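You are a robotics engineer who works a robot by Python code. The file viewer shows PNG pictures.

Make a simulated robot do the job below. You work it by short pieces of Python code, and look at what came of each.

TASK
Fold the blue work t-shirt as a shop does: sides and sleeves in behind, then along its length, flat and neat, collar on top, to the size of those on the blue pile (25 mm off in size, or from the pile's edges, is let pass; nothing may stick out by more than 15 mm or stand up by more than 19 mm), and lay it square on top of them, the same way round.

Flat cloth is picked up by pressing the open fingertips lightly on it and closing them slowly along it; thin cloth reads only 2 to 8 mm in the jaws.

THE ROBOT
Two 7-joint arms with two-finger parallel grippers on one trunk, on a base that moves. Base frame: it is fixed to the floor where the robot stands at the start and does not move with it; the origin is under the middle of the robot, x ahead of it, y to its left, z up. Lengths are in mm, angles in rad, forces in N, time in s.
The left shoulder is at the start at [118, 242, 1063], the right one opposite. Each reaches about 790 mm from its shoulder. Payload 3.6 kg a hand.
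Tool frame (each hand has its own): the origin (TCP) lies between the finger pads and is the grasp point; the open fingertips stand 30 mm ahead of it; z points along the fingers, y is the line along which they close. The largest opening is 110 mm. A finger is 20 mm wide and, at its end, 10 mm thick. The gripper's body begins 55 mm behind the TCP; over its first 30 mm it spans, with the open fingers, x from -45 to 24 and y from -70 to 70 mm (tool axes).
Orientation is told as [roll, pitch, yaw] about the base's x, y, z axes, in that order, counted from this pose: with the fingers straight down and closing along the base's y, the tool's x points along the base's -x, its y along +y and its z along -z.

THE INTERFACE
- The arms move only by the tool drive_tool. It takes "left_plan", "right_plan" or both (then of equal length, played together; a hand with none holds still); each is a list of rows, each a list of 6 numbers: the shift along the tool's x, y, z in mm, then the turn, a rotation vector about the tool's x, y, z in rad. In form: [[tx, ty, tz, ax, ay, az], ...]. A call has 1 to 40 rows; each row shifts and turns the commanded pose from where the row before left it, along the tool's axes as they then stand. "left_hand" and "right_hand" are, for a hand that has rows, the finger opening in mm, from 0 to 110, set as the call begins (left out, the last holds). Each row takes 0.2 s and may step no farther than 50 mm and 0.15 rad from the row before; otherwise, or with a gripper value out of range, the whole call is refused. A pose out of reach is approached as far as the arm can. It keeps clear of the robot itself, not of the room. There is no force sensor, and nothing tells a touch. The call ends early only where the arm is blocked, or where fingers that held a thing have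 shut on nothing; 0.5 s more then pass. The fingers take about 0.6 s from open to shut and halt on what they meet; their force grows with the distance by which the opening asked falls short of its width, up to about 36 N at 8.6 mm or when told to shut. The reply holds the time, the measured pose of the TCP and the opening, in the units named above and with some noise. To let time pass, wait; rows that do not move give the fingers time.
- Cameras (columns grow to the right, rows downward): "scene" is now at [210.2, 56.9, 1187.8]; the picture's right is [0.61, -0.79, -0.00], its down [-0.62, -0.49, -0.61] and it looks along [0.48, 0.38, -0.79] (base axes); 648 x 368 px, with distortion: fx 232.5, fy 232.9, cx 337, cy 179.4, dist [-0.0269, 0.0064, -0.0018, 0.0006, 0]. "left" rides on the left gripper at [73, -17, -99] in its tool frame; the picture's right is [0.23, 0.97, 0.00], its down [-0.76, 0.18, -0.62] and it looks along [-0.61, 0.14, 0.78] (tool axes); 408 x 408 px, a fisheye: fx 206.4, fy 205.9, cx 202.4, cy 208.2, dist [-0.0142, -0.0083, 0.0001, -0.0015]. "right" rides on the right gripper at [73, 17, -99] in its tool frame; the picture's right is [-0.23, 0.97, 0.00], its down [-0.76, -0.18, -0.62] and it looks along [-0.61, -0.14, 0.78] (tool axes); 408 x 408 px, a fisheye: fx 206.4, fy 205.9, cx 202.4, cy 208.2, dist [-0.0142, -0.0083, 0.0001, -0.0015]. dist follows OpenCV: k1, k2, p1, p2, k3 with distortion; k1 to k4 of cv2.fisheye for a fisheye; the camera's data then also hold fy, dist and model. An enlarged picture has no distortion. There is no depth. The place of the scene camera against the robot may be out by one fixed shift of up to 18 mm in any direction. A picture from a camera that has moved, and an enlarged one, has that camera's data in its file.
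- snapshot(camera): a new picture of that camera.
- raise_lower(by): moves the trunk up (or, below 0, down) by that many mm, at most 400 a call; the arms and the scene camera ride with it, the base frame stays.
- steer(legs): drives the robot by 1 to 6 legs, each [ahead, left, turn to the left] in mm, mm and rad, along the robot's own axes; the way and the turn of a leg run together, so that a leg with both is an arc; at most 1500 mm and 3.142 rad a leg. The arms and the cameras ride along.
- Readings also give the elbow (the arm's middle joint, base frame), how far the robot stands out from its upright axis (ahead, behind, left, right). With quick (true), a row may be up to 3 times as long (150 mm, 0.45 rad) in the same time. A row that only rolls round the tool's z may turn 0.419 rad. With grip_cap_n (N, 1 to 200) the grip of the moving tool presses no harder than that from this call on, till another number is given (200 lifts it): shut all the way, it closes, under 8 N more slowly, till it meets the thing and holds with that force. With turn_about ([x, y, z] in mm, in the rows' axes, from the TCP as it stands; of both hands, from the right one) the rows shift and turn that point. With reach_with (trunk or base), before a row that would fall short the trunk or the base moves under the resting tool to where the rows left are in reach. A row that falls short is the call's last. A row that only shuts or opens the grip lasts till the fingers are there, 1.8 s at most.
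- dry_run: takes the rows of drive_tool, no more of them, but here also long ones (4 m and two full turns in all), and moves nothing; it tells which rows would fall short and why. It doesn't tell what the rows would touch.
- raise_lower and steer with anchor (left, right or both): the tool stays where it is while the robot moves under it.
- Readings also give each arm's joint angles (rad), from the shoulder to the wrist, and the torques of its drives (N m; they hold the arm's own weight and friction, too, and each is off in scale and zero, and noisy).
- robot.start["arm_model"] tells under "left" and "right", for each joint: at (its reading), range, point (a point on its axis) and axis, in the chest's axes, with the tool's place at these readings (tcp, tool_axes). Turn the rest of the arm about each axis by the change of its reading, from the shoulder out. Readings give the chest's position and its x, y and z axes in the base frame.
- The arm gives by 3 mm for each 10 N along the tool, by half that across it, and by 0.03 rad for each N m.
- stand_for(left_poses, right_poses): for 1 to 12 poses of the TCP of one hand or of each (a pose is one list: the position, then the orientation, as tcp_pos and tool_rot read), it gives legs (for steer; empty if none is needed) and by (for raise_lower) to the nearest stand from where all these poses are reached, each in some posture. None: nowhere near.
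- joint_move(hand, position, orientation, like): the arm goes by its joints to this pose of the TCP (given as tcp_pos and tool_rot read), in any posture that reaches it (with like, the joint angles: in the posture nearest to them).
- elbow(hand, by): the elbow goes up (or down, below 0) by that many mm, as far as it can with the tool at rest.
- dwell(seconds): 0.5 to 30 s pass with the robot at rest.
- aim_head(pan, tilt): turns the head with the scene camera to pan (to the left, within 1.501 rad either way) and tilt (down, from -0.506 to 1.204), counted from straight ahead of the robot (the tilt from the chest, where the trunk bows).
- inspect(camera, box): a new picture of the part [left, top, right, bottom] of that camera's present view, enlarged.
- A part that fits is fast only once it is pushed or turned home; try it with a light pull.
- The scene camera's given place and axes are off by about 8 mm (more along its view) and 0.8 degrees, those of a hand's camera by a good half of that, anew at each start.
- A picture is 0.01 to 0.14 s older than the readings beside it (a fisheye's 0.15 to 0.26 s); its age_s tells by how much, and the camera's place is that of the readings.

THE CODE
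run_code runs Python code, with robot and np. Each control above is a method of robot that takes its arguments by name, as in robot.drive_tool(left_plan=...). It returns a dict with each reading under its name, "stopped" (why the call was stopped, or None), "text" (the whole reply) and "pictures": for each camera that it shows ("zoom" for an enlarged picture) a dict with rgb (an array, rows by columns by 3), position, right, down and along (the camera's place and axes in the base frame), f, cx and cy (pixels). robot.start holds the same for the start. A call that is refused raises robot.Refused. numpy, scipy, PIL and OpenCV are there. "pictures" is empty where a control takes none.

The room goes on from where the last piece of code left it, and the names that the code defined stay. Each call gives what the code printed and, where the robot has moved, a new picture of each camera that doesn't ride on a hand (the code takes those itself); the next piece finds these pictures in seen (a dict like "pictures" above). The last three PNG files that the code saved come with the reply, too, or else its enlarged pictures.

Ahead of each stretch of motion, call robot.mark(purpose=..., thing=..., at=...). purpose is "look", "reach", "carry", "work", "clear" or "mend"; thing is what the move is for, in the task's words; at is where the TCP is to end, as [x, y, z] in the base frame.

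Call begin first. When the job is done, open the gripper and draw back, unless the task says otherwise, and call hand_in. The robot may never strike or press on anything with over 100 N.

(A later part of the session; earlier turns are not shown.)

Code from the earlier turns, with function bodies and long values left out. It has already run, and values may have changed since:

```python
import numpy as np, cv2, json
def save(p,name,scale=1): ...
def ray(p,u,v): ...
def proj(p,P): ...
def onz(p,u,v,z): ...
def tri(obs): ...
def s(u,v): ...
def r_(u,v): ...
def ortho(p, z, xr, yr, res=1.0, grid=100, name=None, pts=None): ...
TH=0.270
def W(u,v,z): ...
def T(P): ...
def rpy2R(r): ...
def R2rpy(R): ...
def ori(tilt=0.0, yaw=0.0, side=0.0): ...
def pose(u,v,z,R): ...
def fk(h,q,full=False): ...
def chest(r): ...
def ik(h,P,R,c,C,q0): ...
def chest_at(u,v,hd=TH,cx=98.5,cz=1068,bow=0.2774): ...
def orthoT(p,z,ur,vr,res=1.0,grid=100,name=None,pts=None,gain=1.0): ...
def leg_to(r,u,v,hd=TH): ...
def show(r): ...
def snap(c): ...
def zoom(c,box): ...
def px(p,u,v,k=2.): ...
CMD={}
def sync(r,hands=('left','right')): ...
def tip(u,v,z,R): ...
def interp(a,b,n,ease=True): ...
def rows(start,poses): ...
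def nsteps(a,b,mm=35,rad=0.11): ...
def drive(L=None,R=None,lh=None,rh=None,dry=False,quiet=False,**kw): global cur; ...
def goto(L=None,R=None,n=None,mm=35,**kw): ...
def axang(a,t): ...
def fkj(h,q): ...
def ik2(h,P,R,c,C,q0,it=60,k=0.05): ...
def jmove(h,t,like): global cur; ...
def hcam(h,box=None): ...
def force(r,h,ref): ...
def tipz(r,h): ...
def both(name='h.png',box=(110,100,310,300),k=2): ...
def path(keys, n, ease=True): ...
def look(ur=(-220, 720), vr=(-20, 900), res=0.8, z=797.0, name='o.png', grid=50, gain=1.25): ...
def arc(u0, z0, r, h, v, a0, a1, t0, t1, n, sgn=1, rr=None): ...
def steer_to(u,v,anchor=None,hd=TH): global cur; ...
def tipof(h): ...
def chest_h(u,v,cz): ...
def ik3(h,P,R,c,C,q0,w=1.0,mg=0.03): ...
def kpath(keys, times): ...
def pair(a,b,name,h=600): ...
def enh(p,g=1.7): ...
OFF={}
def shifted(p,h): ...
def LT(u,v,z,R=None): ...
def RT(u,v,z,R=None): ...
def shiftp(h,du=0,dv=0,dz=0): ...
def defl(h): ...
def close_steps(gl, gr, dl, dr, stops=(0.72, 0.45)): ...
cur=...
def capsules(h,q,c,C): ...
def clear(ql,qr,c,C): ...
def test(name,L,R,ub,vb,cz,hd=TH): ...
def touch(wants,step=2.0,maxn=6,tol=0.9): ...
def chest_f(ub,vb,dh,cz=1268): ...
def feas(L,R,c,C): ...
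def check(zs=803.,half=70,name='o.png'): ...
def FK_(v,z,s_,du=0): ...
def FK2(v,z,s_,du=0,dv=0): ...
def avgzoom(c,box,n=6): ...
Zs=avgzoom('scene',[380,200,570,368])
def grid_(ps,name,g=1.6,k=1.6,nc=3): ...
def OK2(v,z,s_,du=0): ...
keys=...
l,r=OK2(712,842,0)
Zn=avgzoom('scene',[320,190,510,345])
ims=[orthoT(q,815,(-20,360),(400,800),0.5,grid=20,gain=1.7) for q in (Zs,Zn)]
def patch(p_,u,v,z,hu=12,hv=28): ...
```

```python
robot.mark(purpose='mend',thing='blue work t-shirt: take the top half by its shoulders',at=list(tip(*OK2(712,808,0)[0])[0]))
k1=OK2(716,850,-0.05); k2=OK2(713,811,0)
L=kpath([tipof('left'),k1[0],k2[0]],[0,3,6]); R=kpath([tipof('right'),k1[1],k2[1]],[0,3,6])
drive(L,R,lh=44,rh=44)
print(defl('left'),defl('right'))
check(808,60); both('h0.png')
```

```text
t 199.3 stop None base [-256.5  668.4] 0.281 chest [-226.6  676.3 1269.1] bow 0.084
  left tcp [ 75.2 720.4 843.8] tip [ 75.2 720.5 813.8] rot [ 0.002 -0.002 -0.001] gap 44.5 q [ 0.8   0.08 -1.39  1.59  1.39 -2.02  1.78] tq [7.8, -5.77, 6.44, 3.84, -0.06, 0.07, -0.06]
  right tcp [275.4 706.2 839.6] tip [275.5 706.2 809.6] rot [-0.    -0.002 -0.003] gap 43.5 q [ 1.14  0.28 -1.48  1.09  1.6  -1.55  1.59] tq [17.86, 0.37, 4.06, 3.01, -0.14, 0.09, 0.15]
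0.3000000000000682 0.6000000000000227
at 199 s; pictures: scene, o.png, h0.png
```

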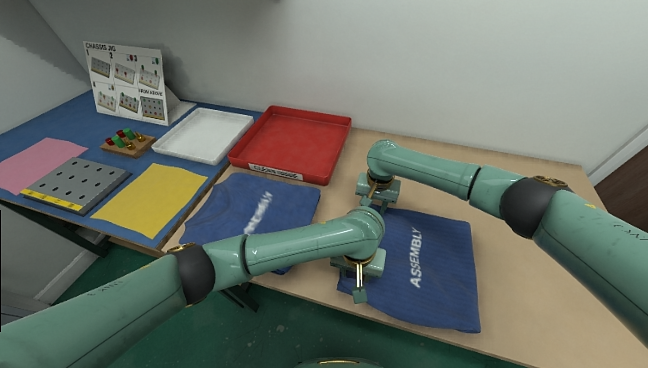

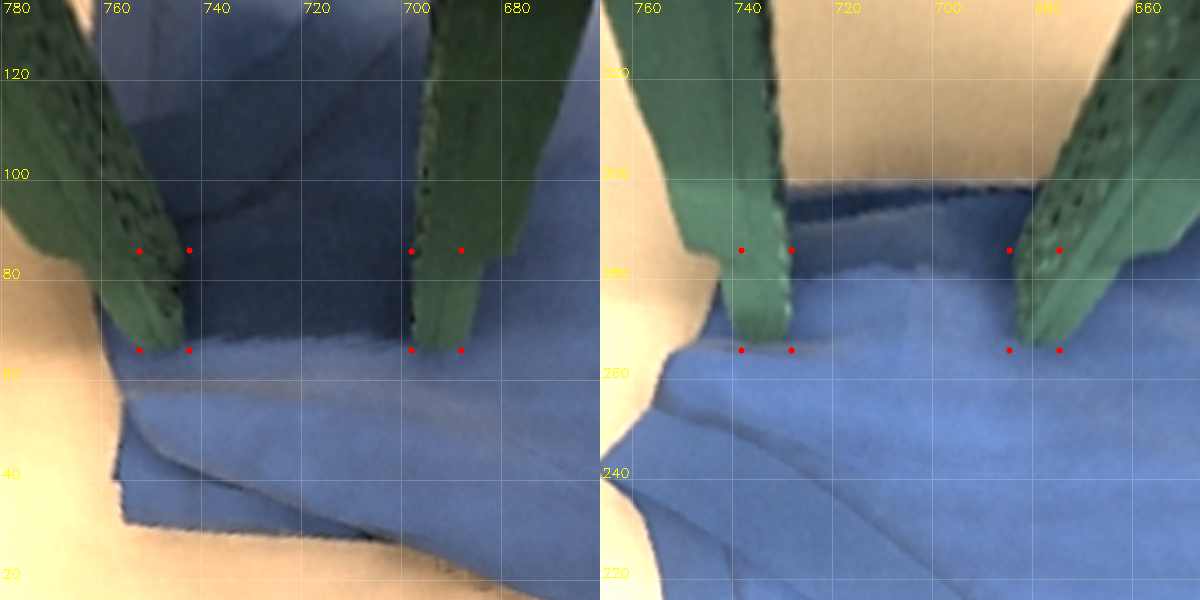

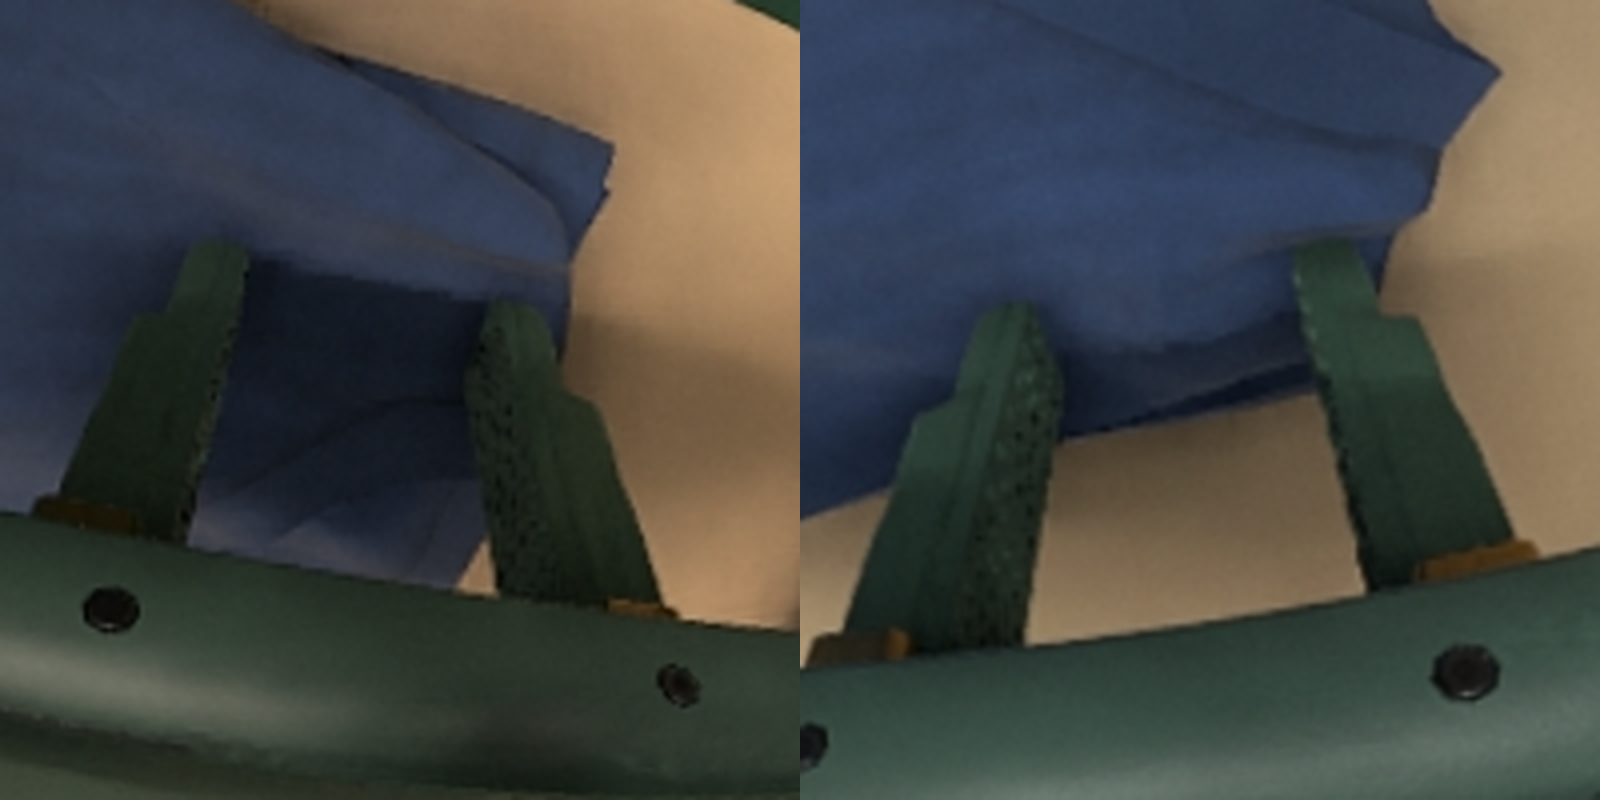

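```python
drive([shiftp('left',dz=-3)],[shiftp('right',dz=-3)],quiet=True)
print(tipz(cur,'left')-OFF['left'][2],defl('left'),tipz(cur,'right')-OFF['right'][2],defl('right'))
ds=[]
for i in range(6):
    a=robot.snapshot(camera='left')
    if 'left_tcp_pos' in a: ds.append([a['left_tcp_pos'][2]-CMD['left'][0][2],a['right_tcp_pos'][2]-CMD['right'][0][2]])
print(np.round(ds,1), a.keys())
both('h0.png')
```

```text
808.50005999998 0.5000000000001137 809.3000599999799 1.2999999999999545
[] dict_keys(['stopped', 'text', 'taken', 'pictures'])
at 200 s; pictures: scene, h0.png
```

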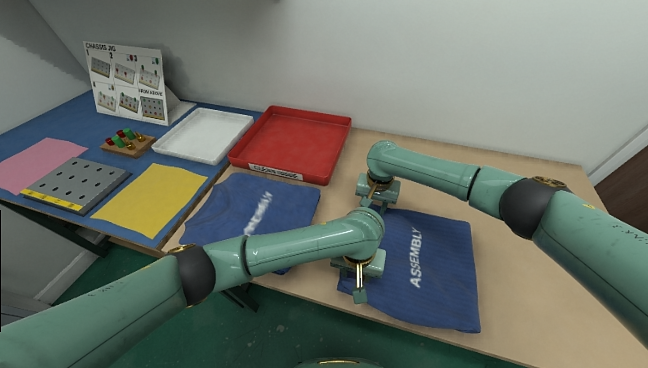

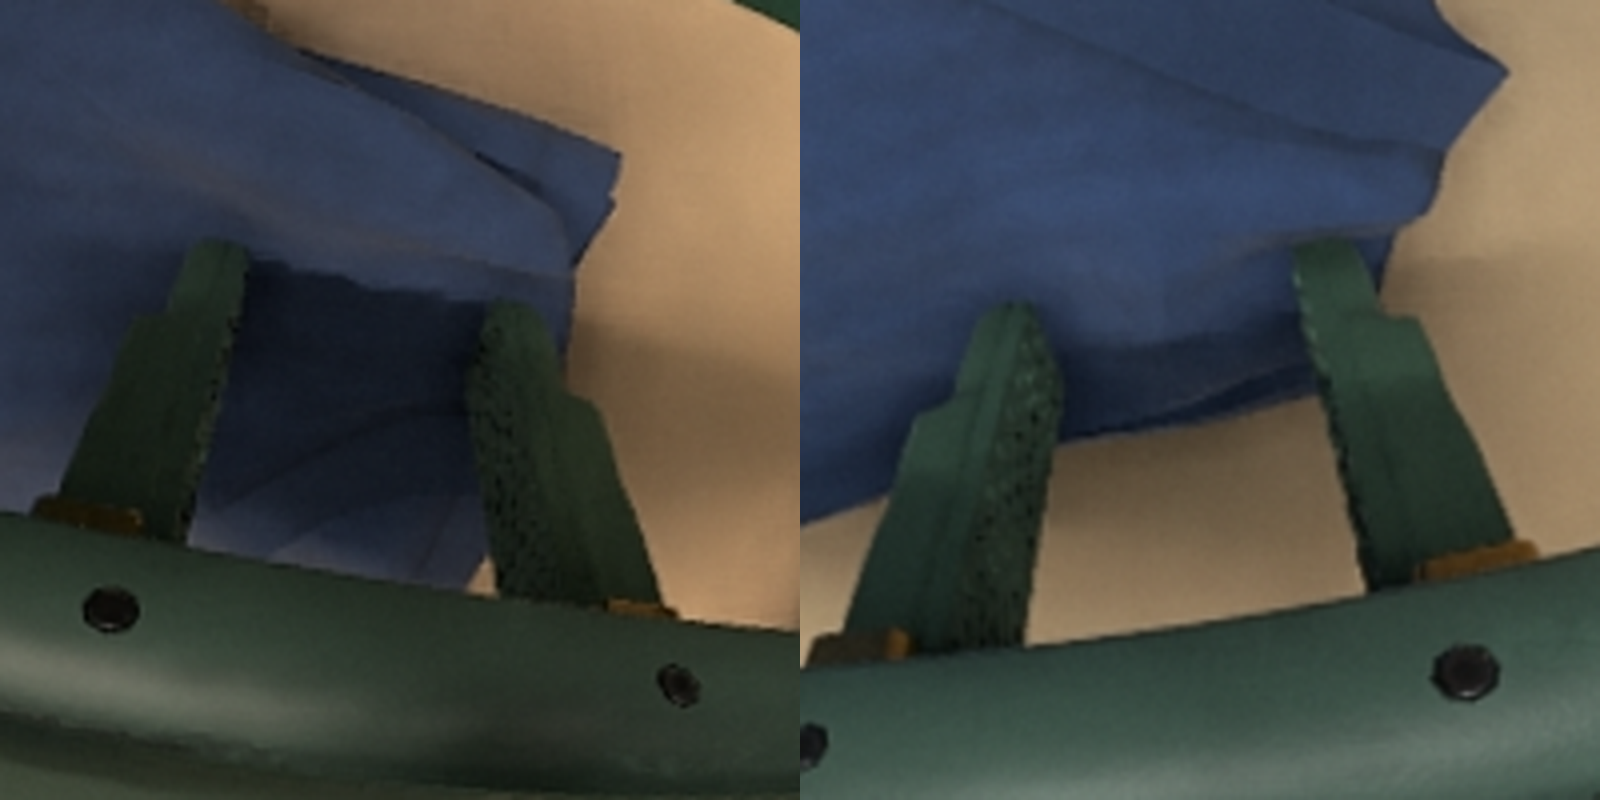

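```python
drive([shiftp('left',dz=-1.5)],None,quiet=True); print(defl('left'),defl('right'))
close_steps(44,44,(0,-1),(0,-1))
both('h1.png')
```

```text
-0.09999999999990905 1.2000000000000455
0.72 31.5 31.0 0.0 1.1
0.45 19.5 20.2 -0.1 0.9
0 2.6 4.3 -0.2 1.0
at 205 s; pictures: scene, h0.png, h1.png
```

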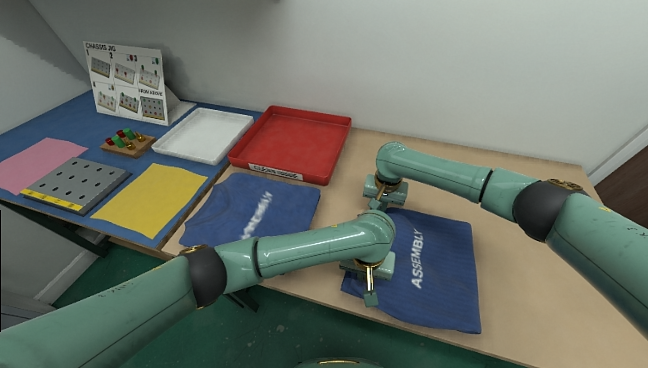

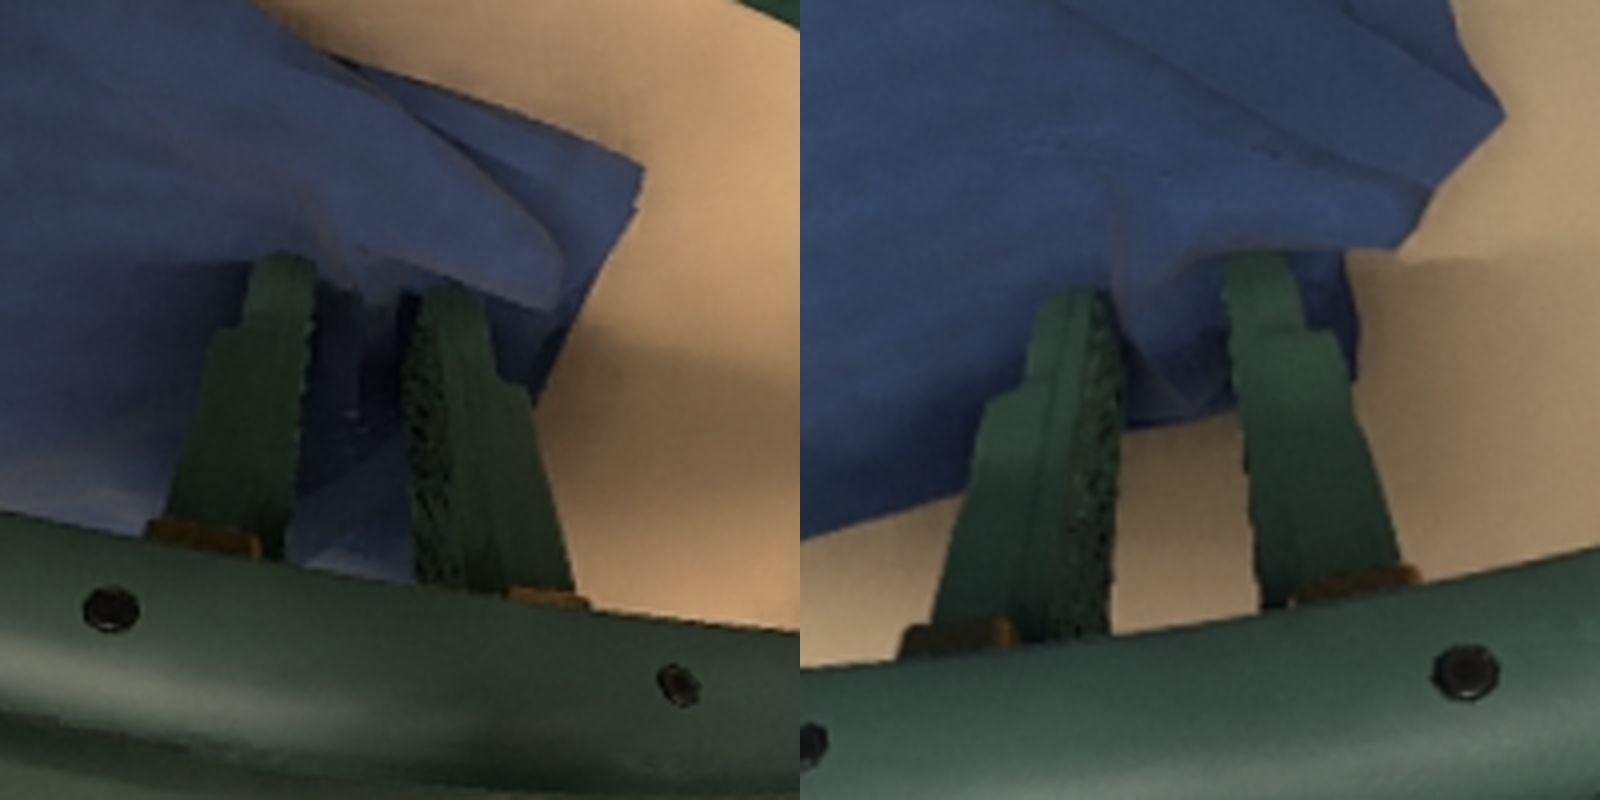

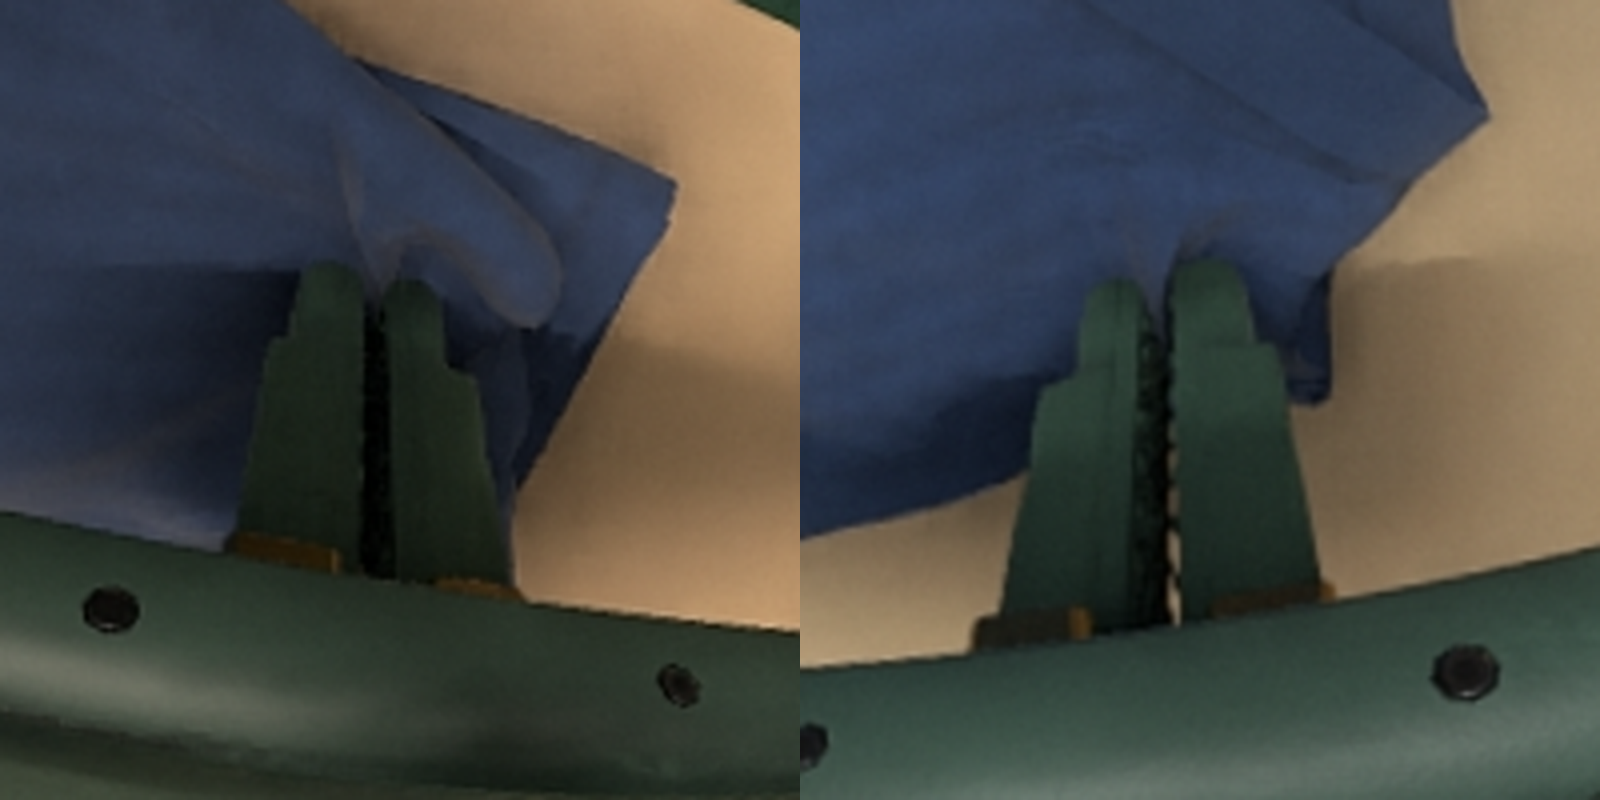

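```python
robot.mark(purpose='mend',thing='blue work t-shirt: turn the top half back',at=list(tip(*OK2(560,1015,-0.25)[0])[0]))
ks=[OK2(672,880,-0.08),OK2(618,968,-0.17),OK2(555,1018,-0.25)]
L=kpath([tipof('left')]+[k[0] for k in ks],[0,3,6,9]); R=kpath([tipof('right')]+[k[1] for k in ks],[0,3,6,9])
a=drive(L,R,dry=True)
if 'every row' in a['text']:
    drive(L,R)
    save(zoom('scene',[300,130,540,368]),'s.png',2)
    pair(enh(hcam('left'),1.6),enh(hcam('right'),1.5),'h0.png',750)
```

```text
every row is in reach
t 207.5 stop None base [-256.5  668.5] 0.281 chest [-226.1  676.7 1268.9] bow 0.085
  left tcp [  75.9  570.  1049.4] tip [  75.8  562.6 1020.3] rot [-0.248  0.002  0.002] gap 2.6 q [ 1.13 -0.28 -1.25  1.6   1.84 -2.19  2.18] tq [8.1, -6.76, 7.8, 3.09, 0.03, 0.32, -0.05]
  right tcp [ 275.   555.8 1044.5] tip [ 274.9  548.4 1015.4] rot [-0.248  0.004  0.004] gap 3.7 q [ 1.58  0.73 -1.59  1.68  2.19 -2.17  1.98] tq [17.99, 0.58, 5.39, 0.53, -0.14, -0.18, 0.1]
at 208 s; pictures: scene, s.png, h0.png
```

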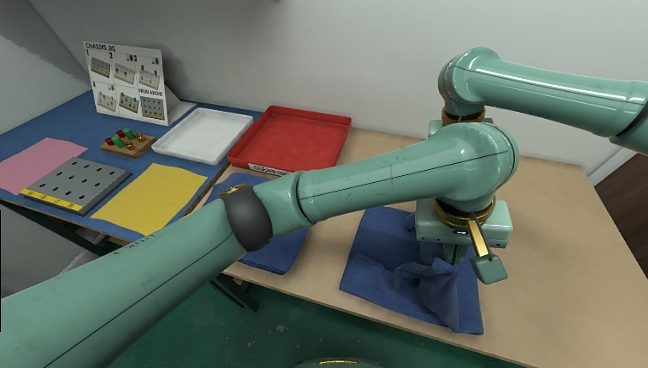

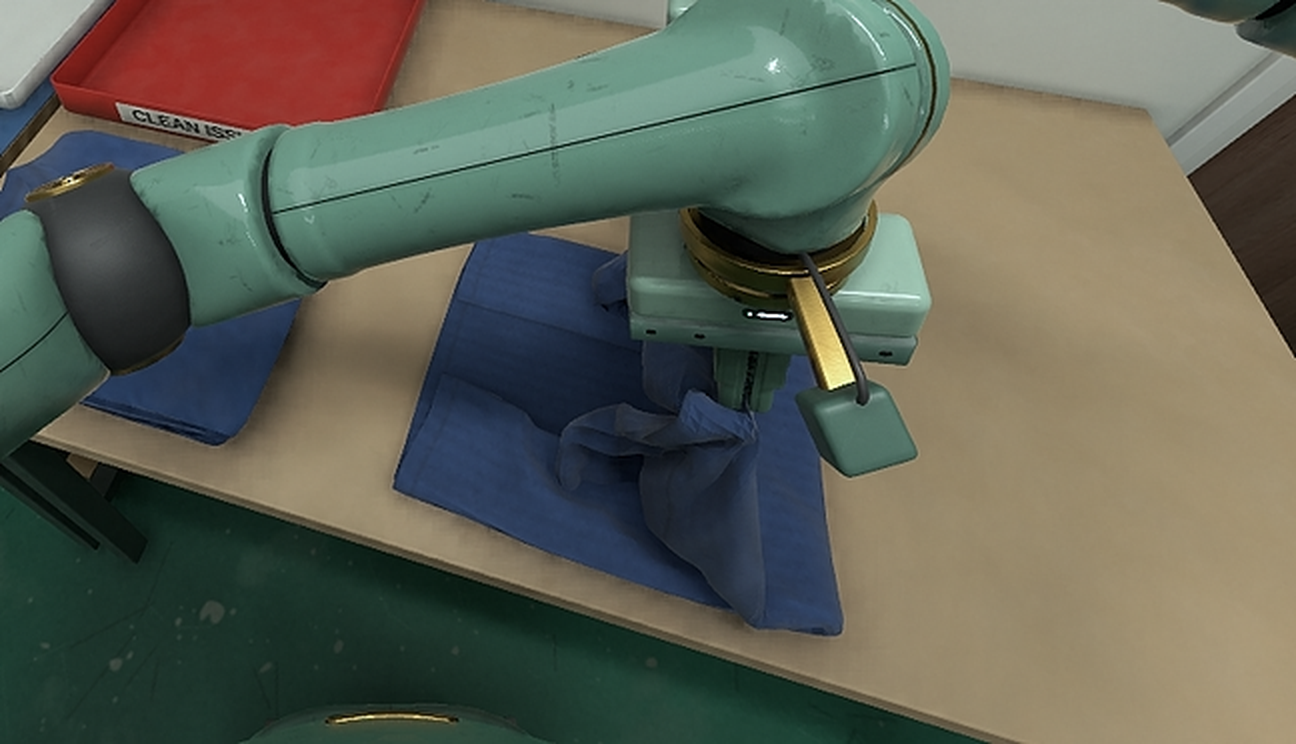

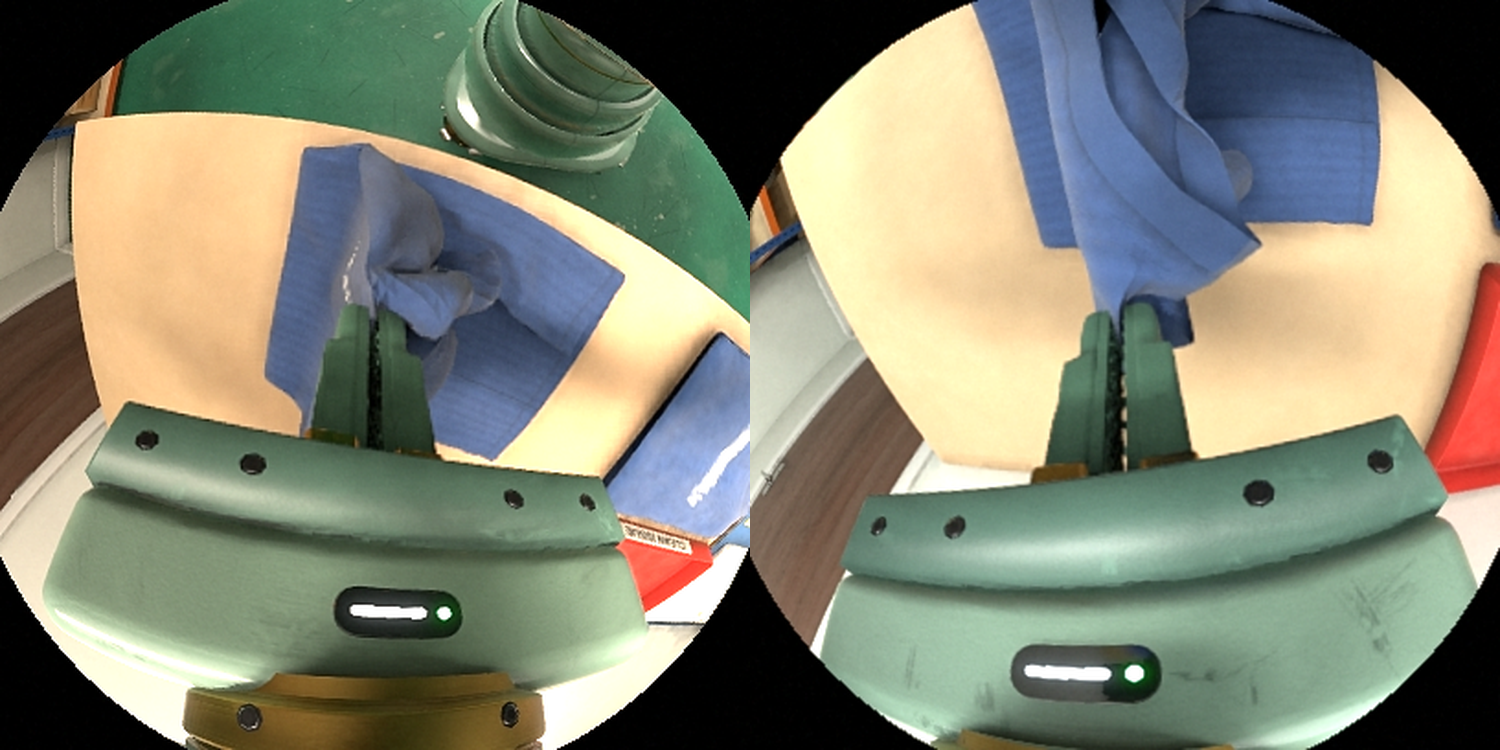

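```python
robot.mark(purpose='mend',thing='blue work t-shirt: turn the top half back',at=list(tip(*OK2(170,830,0.65)[0])[0]))
hd0=cur['robot x, y, heading'][2]
steer_to(-256.5,400,hd=hd0)
save(zoom('scene',[200,100,560,368]),'s.png',2)
print([(vb,feas(tipof('left'),tipof('right'),*chest_f(-258,vb,0.28)),feas(*OK2(165,830,0.6),*chest_f(-258,vb,0.28)),feas(*OK2(165,830,0.45),*chest_f(-258,vb,0.28))) for vb in (80,110,140,170,200)])
print([(vb,feas(tipof('left'),tipof('right'),*chest_f(-258,vb,0.)),feas(*OK2(165,830,0.6),*chest_f(-258,vb,0.)),feas(*OK2(165,830,0.45),*chest_f(-258,vb,0.))) for vb in (140,170,200,230,260,290)])
```

```text
t 210.8 stop None base [-252.8  396.2] 0.276 chest [-224.5  406.6 1268.8] bow 0.085
  left tcp [  77.7  300.7 1049.1] tip [  77.7  293.2 1020. ] rot [-0.251  0.     0.003] gap 2.6 q [ 1.12 -0.28 -1.25  1.6   1.83 -2.18  2.17] tq [8.16, -6.82, 7.93, 3.25, 0.05, 0.33, -0.04]
  right tcp [ 277.3  286.5 1045. ] tip [ 277.2  279.1 1015.9] rot [-0.251  0.    -0.005] gap 3.7 q [ 1.59  0.73 -1.6   1.68  2.19 -2.17  2.  ] tq [17.8, 0.58, 5.58, 0.37, -0.16, -0.22, 0.13]
[(80, False, True, True), (110, False, True, True), (140, False, False, True), (170, True, False, False), (200, True, False, False)]
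[(140, False, True, True), (170, False, True, True), (200, False, False, True), (230, False, False, True), (260, True, False, False), (290, True, False, False)]
at 211 s; pictures: scene, s.png
```

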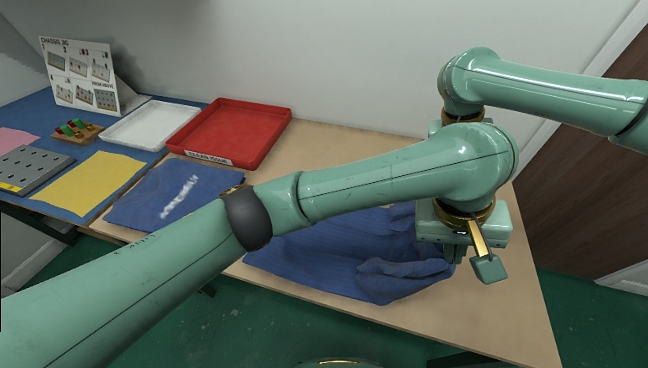

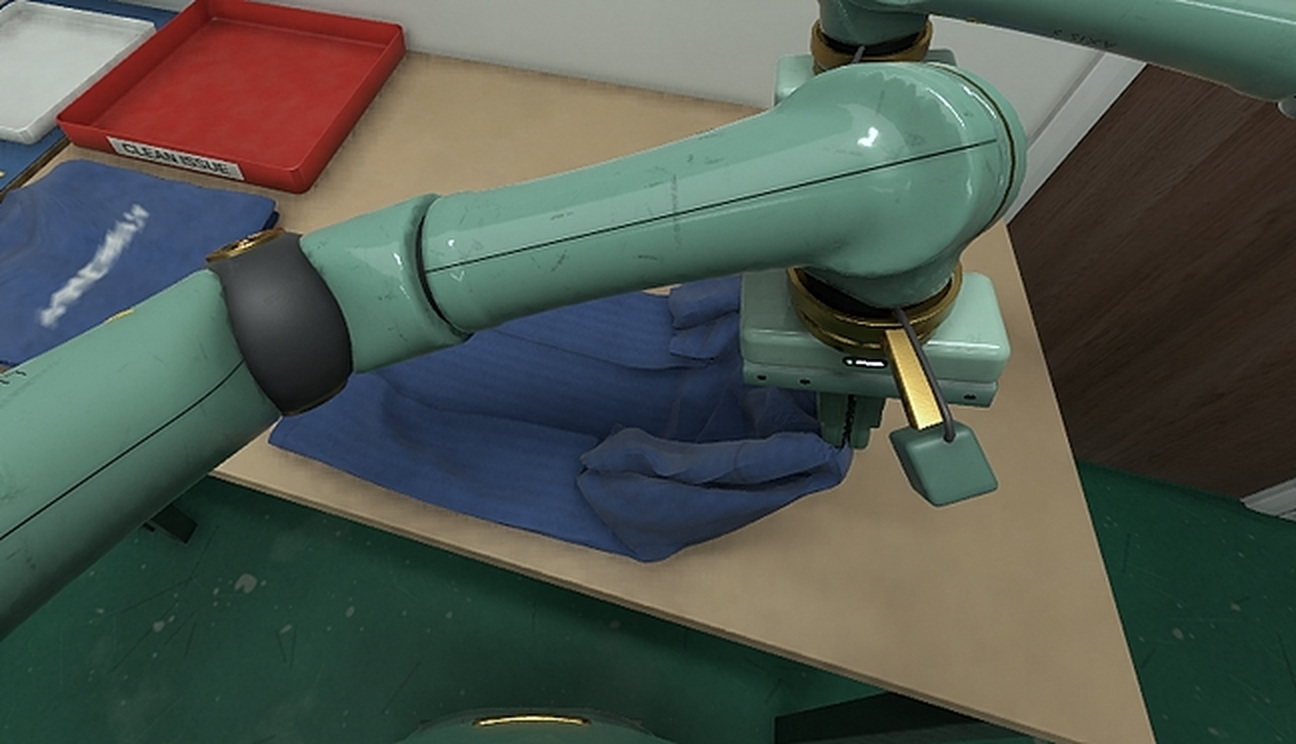

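```python
k=OK2(280,915,-0.25); a=goto(tip(*k[0]),tip(*k[1]),n=3,dry=True)
k2=OK2(185,915,-0.25)
for dh in (0.28,0.14,0.):
    print(dh,[(vb,feas(*k2,*chest_f(-258,vb,dh)),feas(*OK2(165,830,0.8),*chest_f(-258,vb,dh)),feas(*OK2(165,830,0.65),*chest_f(-258,vb,dh))) for vb in (60,90,120,150,180)])
k=OK2(290,915,-0.25); a=goto(tip(*k[0]),tip(*k[1]),n=3,dry=True)
print(cur['stands out'])
```

```text
every row is in reach
0.28 [(60, False, True, True), (90, True, False, True), (120, True, False, False), (150, True, False, False), (180, True, False, False)]
0.14 [(60, False, True, True), (90, False, True, True), (120, True, False, True), (150, True, False, False), (180, True, False, False)]
0.0 [(60, False, False, False), (90, False, True, True), (120, False, True, True), (150, False, True, True), (180, True, False, True)]
every row is in reach
[550.0, 300.0, 310.0, 490.0]
at 211 s; pictures: scene
```

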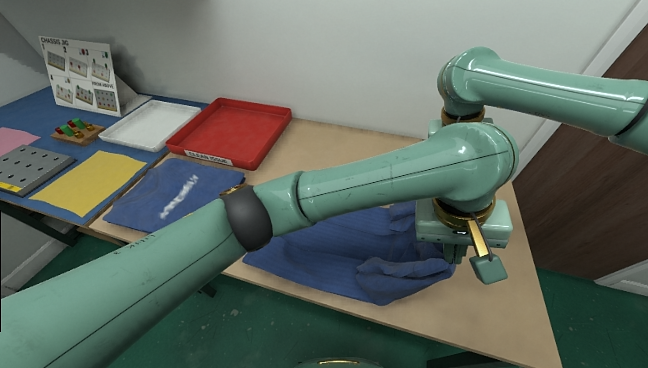

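```python
k=OK2(280,912,-0.25); goto(tip(*k[0]),tip(*k[1]),n=3,quiet=True)
steer_to(-254,296,hd=cur['robot x, y, heading'][2])
steer_to(-258,172,anchor='both',hd=TH)
ks=[OK2(175,885,0.3),OK2(163,836,0.75)]
L=kpath([tipof('left')]+[k[0] for k in ks],[0,5,10]); R=kpath([tipof('right')]+[k[1] for k in ks],[0,5,10])
a=drive(L,R,dry=True)
save(zoom('scene',[60,100,480,368]),'s.png',2)
pair(enh(hcam('left'),1.6),enh(hcam('right'),1.5),'h0.png',750)
```

```text
t 214.2 stop None base [-256.5  301. ] 0.283 chest [-226.6  310.  1269.3] bow 0.085
  left tcp [ 74.  198.5 943.6] tip [ 74.  191.1 914.5] rot [-0.251  0.002 -0.001] gap 2.6 q [ 0.88 -0.26 -1.32  1.48  1.48 -1.99  1.9 ] tq [7.44, -9.32, 6.38, 4.64, 0.11, 0.4, -0.07]
  right tcp [273.5 183.9 939.4] tip [273.4 176.5 910.3] rot [-0.251  0.    -0.003] gap 3.7 q [ 1.34  0.7  -1.57  1.59  1.87 -1.96  1.85] tq [17.62, 2.35, 5.05, 1.3, -0.16, -0.21, 0.12]
t 218.1 stop None base [-257.7  175.1] -0.012 chest [-228.   172.9 1270. ] bow 0.084
  left tcp [ 74.  196.4 943.4] tip [ 73.8 189.  914.3] rot [-0.249  0.004 -0.012] gap 2.6 q [ 0.81  0.42 -1.17  2.07  1.6  -2.02  2.06] tq [7.68, -1.74, 6.75, 3.62, 0.06, 0.24, -0.04]
  right tcp [273.2 180.3 939.3] tip [273.1 173.  910.2] rot [-0.246 -0.002 -0.012] gap 3.7 q [ 1.36 -0.22 -1.56  0.68  1.8  -1.94  1.56] tq [19.21, -2.22, 3.31, 2.13, -0.33, -0.14, 0.1]
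every row is in reach
at 218 s; pictures: scene, s.png, h0.png
```

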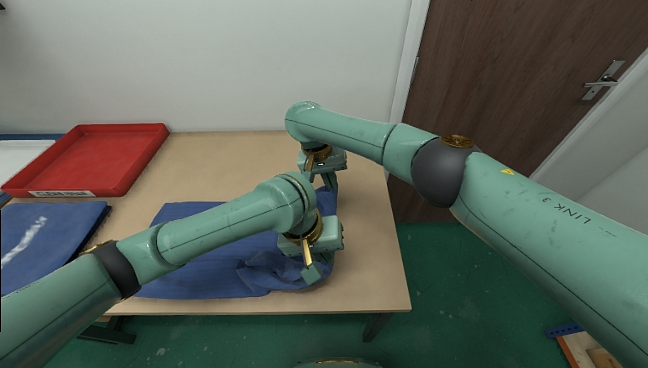

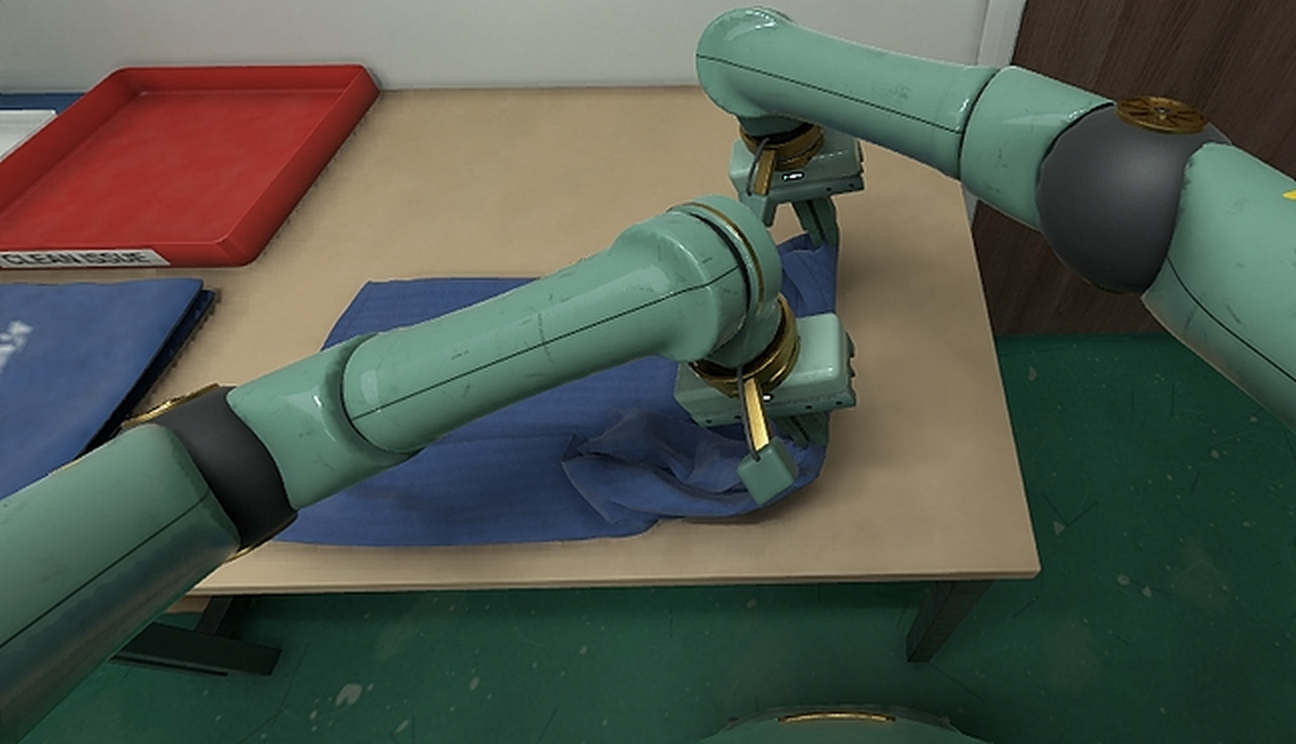

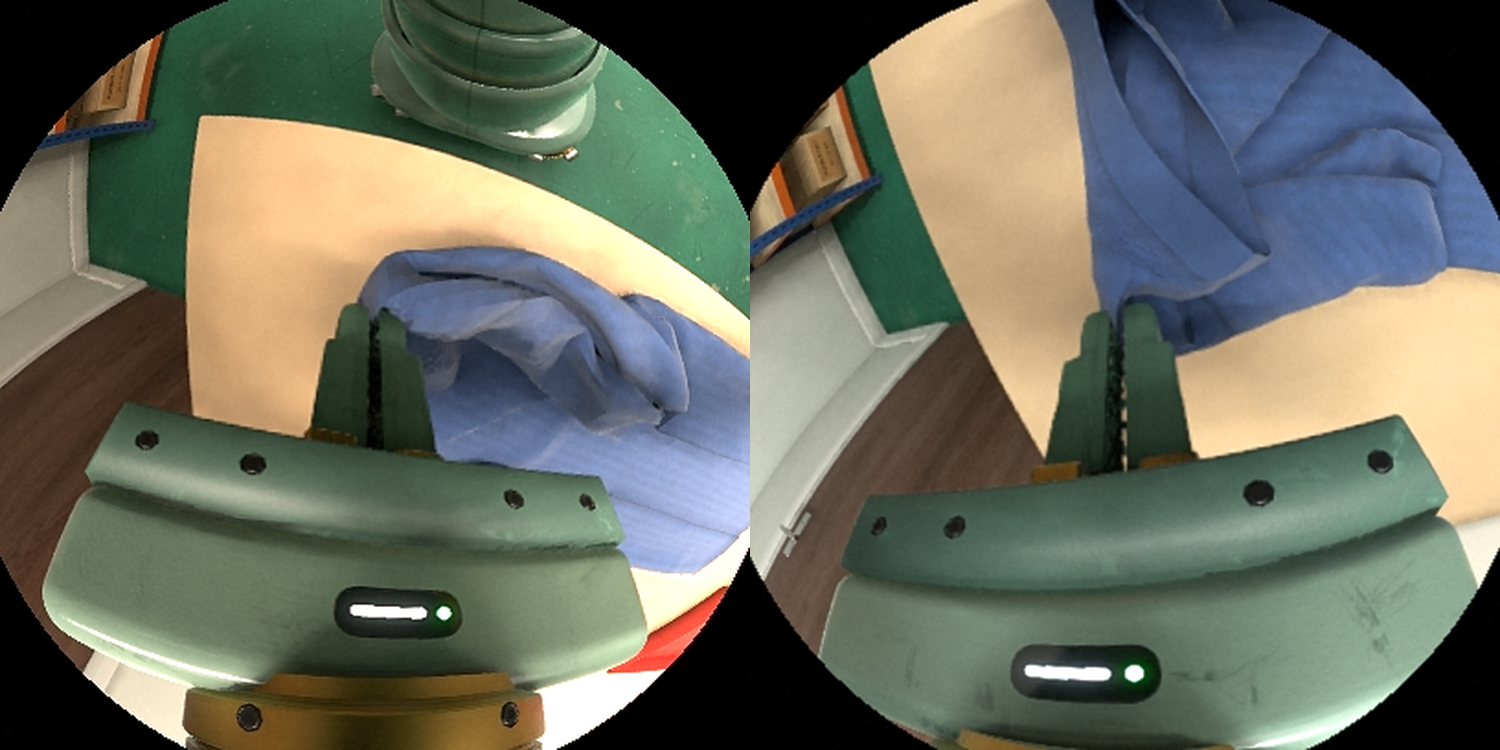

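```python
ks=[(LT(86,175,885,ori(0,0,0.3)),RT(299,171,885,ori(0,0,0.3))),(LT(85,160,832,ori(0,0,0.75)),RT(300,157,832,ori(0,0,0.75)))]
L=kpath([tipof('left')]+[k[0] for k in ks],[0,4,9]); R=kpath([tipof('right')]+[k[1] for k in ks],[0,4,9])
a=drive(L,R,dry=True)
if 'every row' in a['text']:
    drive(L,R)
    save(zoom('scene',[100,140,440,340]),'s.png',2)
    pair(enh(hcam('left'),1.6),enh(hcam('right'),1.5),'h0.png',750)
```

```text
every row is in reach
t 220.3 stop None base [-257.7  175.1] -0.012 chest [-227.9  172.7 1269.7] bow 0.084
  left tcp [ 73.3 144.6 857. ] tip [ 73.2 165.1 835.1] rot [0.754 0.002 0.004] gap 2.6 q [ 1.12 -0.37 -1.94  0.96  2.17 -2.5   2.5 ] tq [8.81, -6.53, 6.32, 1.25, -0.07, -0.24, -0.01]
  right tcp [277.4 131.7 851.1] tip [277.6 152.1 829.1] rot [ 0.749 -0.005 -0.008] gap 3.5 q [ 0.92  0.25 -1.05  0.91  1.91 -1.22  0.6 ] tq [18.81, -0.7, 3.43, 5.33, 0.53, 0.37, 0.11]
at 223 s; pictures: scene, s.png, h0.png
```

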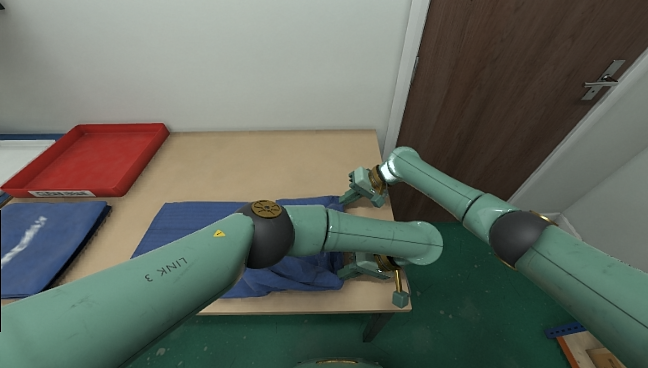

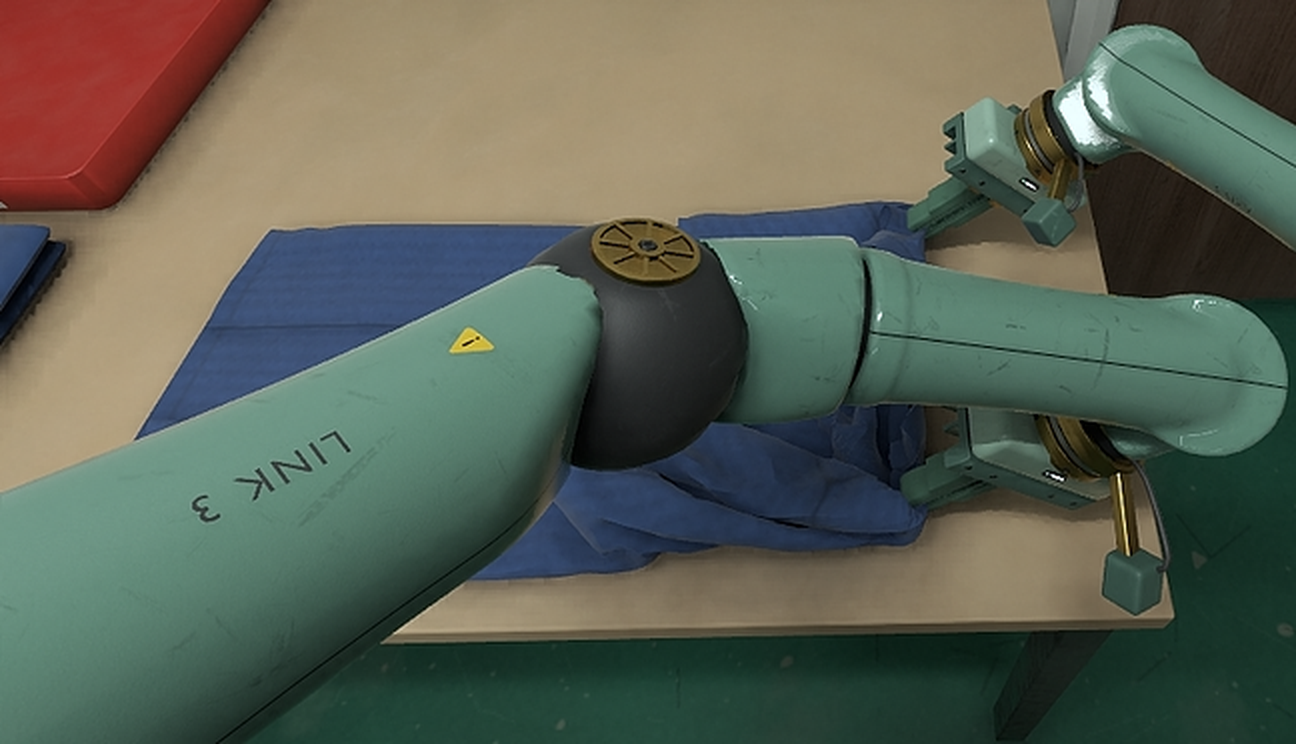

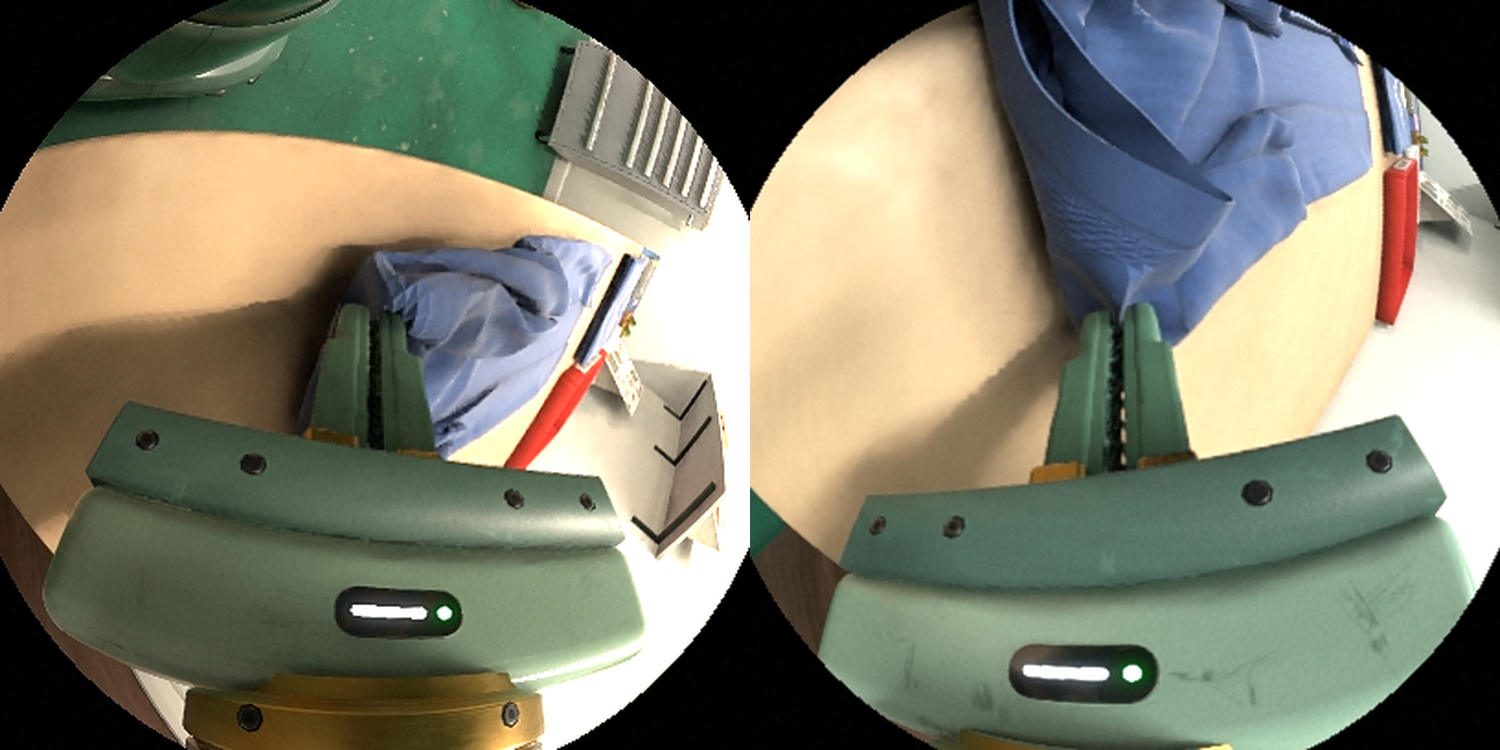

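```python
robot.mark(purpose='clear',thing='blue work t-shirt',at=list(tip(*LT(85,125,900,ori(0,0,0.3)))[0]))
drive([CMD['left']]*2,[CMD['right']]*2,lh=24,rh=24,quiet=True)
both('h0.png')
ks=[(LT(85,122,840,ori(0,0,0.6)),RT(300,119,840,ori(0,0,0.6))),(LT(85,100,900,ori(0,0,0.2)),RT(300,100,900,ori(0,0,0.2)))]
L=kpath([tipof('left')]+[k[0] for k in ks],[0,3,7]); R=kpath([tipof('right')]+[k[1] for k in ks],[0,3,7])
a=drive(L,R,dry=True)
if 'every row' in a['text']:
    drive(L,R)
    pair(enh(hcam('left'),1.6),enh(hcam('right'),1.5),'h1.png',750)
```

```text
every row is in reach
t 226.3 stop None base [-257.7  175.2] -0.012 chest [-228.   172.9 1270.6] bow 0.083
  left tcp [ 73.4  99.1 933.5] tip [ 73.5 105.  904.1] rot [ 0.199 -0.003 -0.001] gap 24.5 q [ 1.19 -0.1  -1.6   1.53  1.91 -2.22  2.44] tq [8.96, -5.44, 7.87, 2.05, 0.1, -0.16, -0.05]
  right tcp [277.8  89.2 927.4] tip [277.9  95.2 898. ] rot [ 0.201 -0.002 -0.007] gap 23.5 q [ 1.23  0.33 -1.36  1.22  1.78 -1.6   1.31] tq [19.1, -0.71, 5.02, 2.67, 0.19, 0.15, 0.06]
at 226 s; pictures: scene, h0.png, h1.png
```

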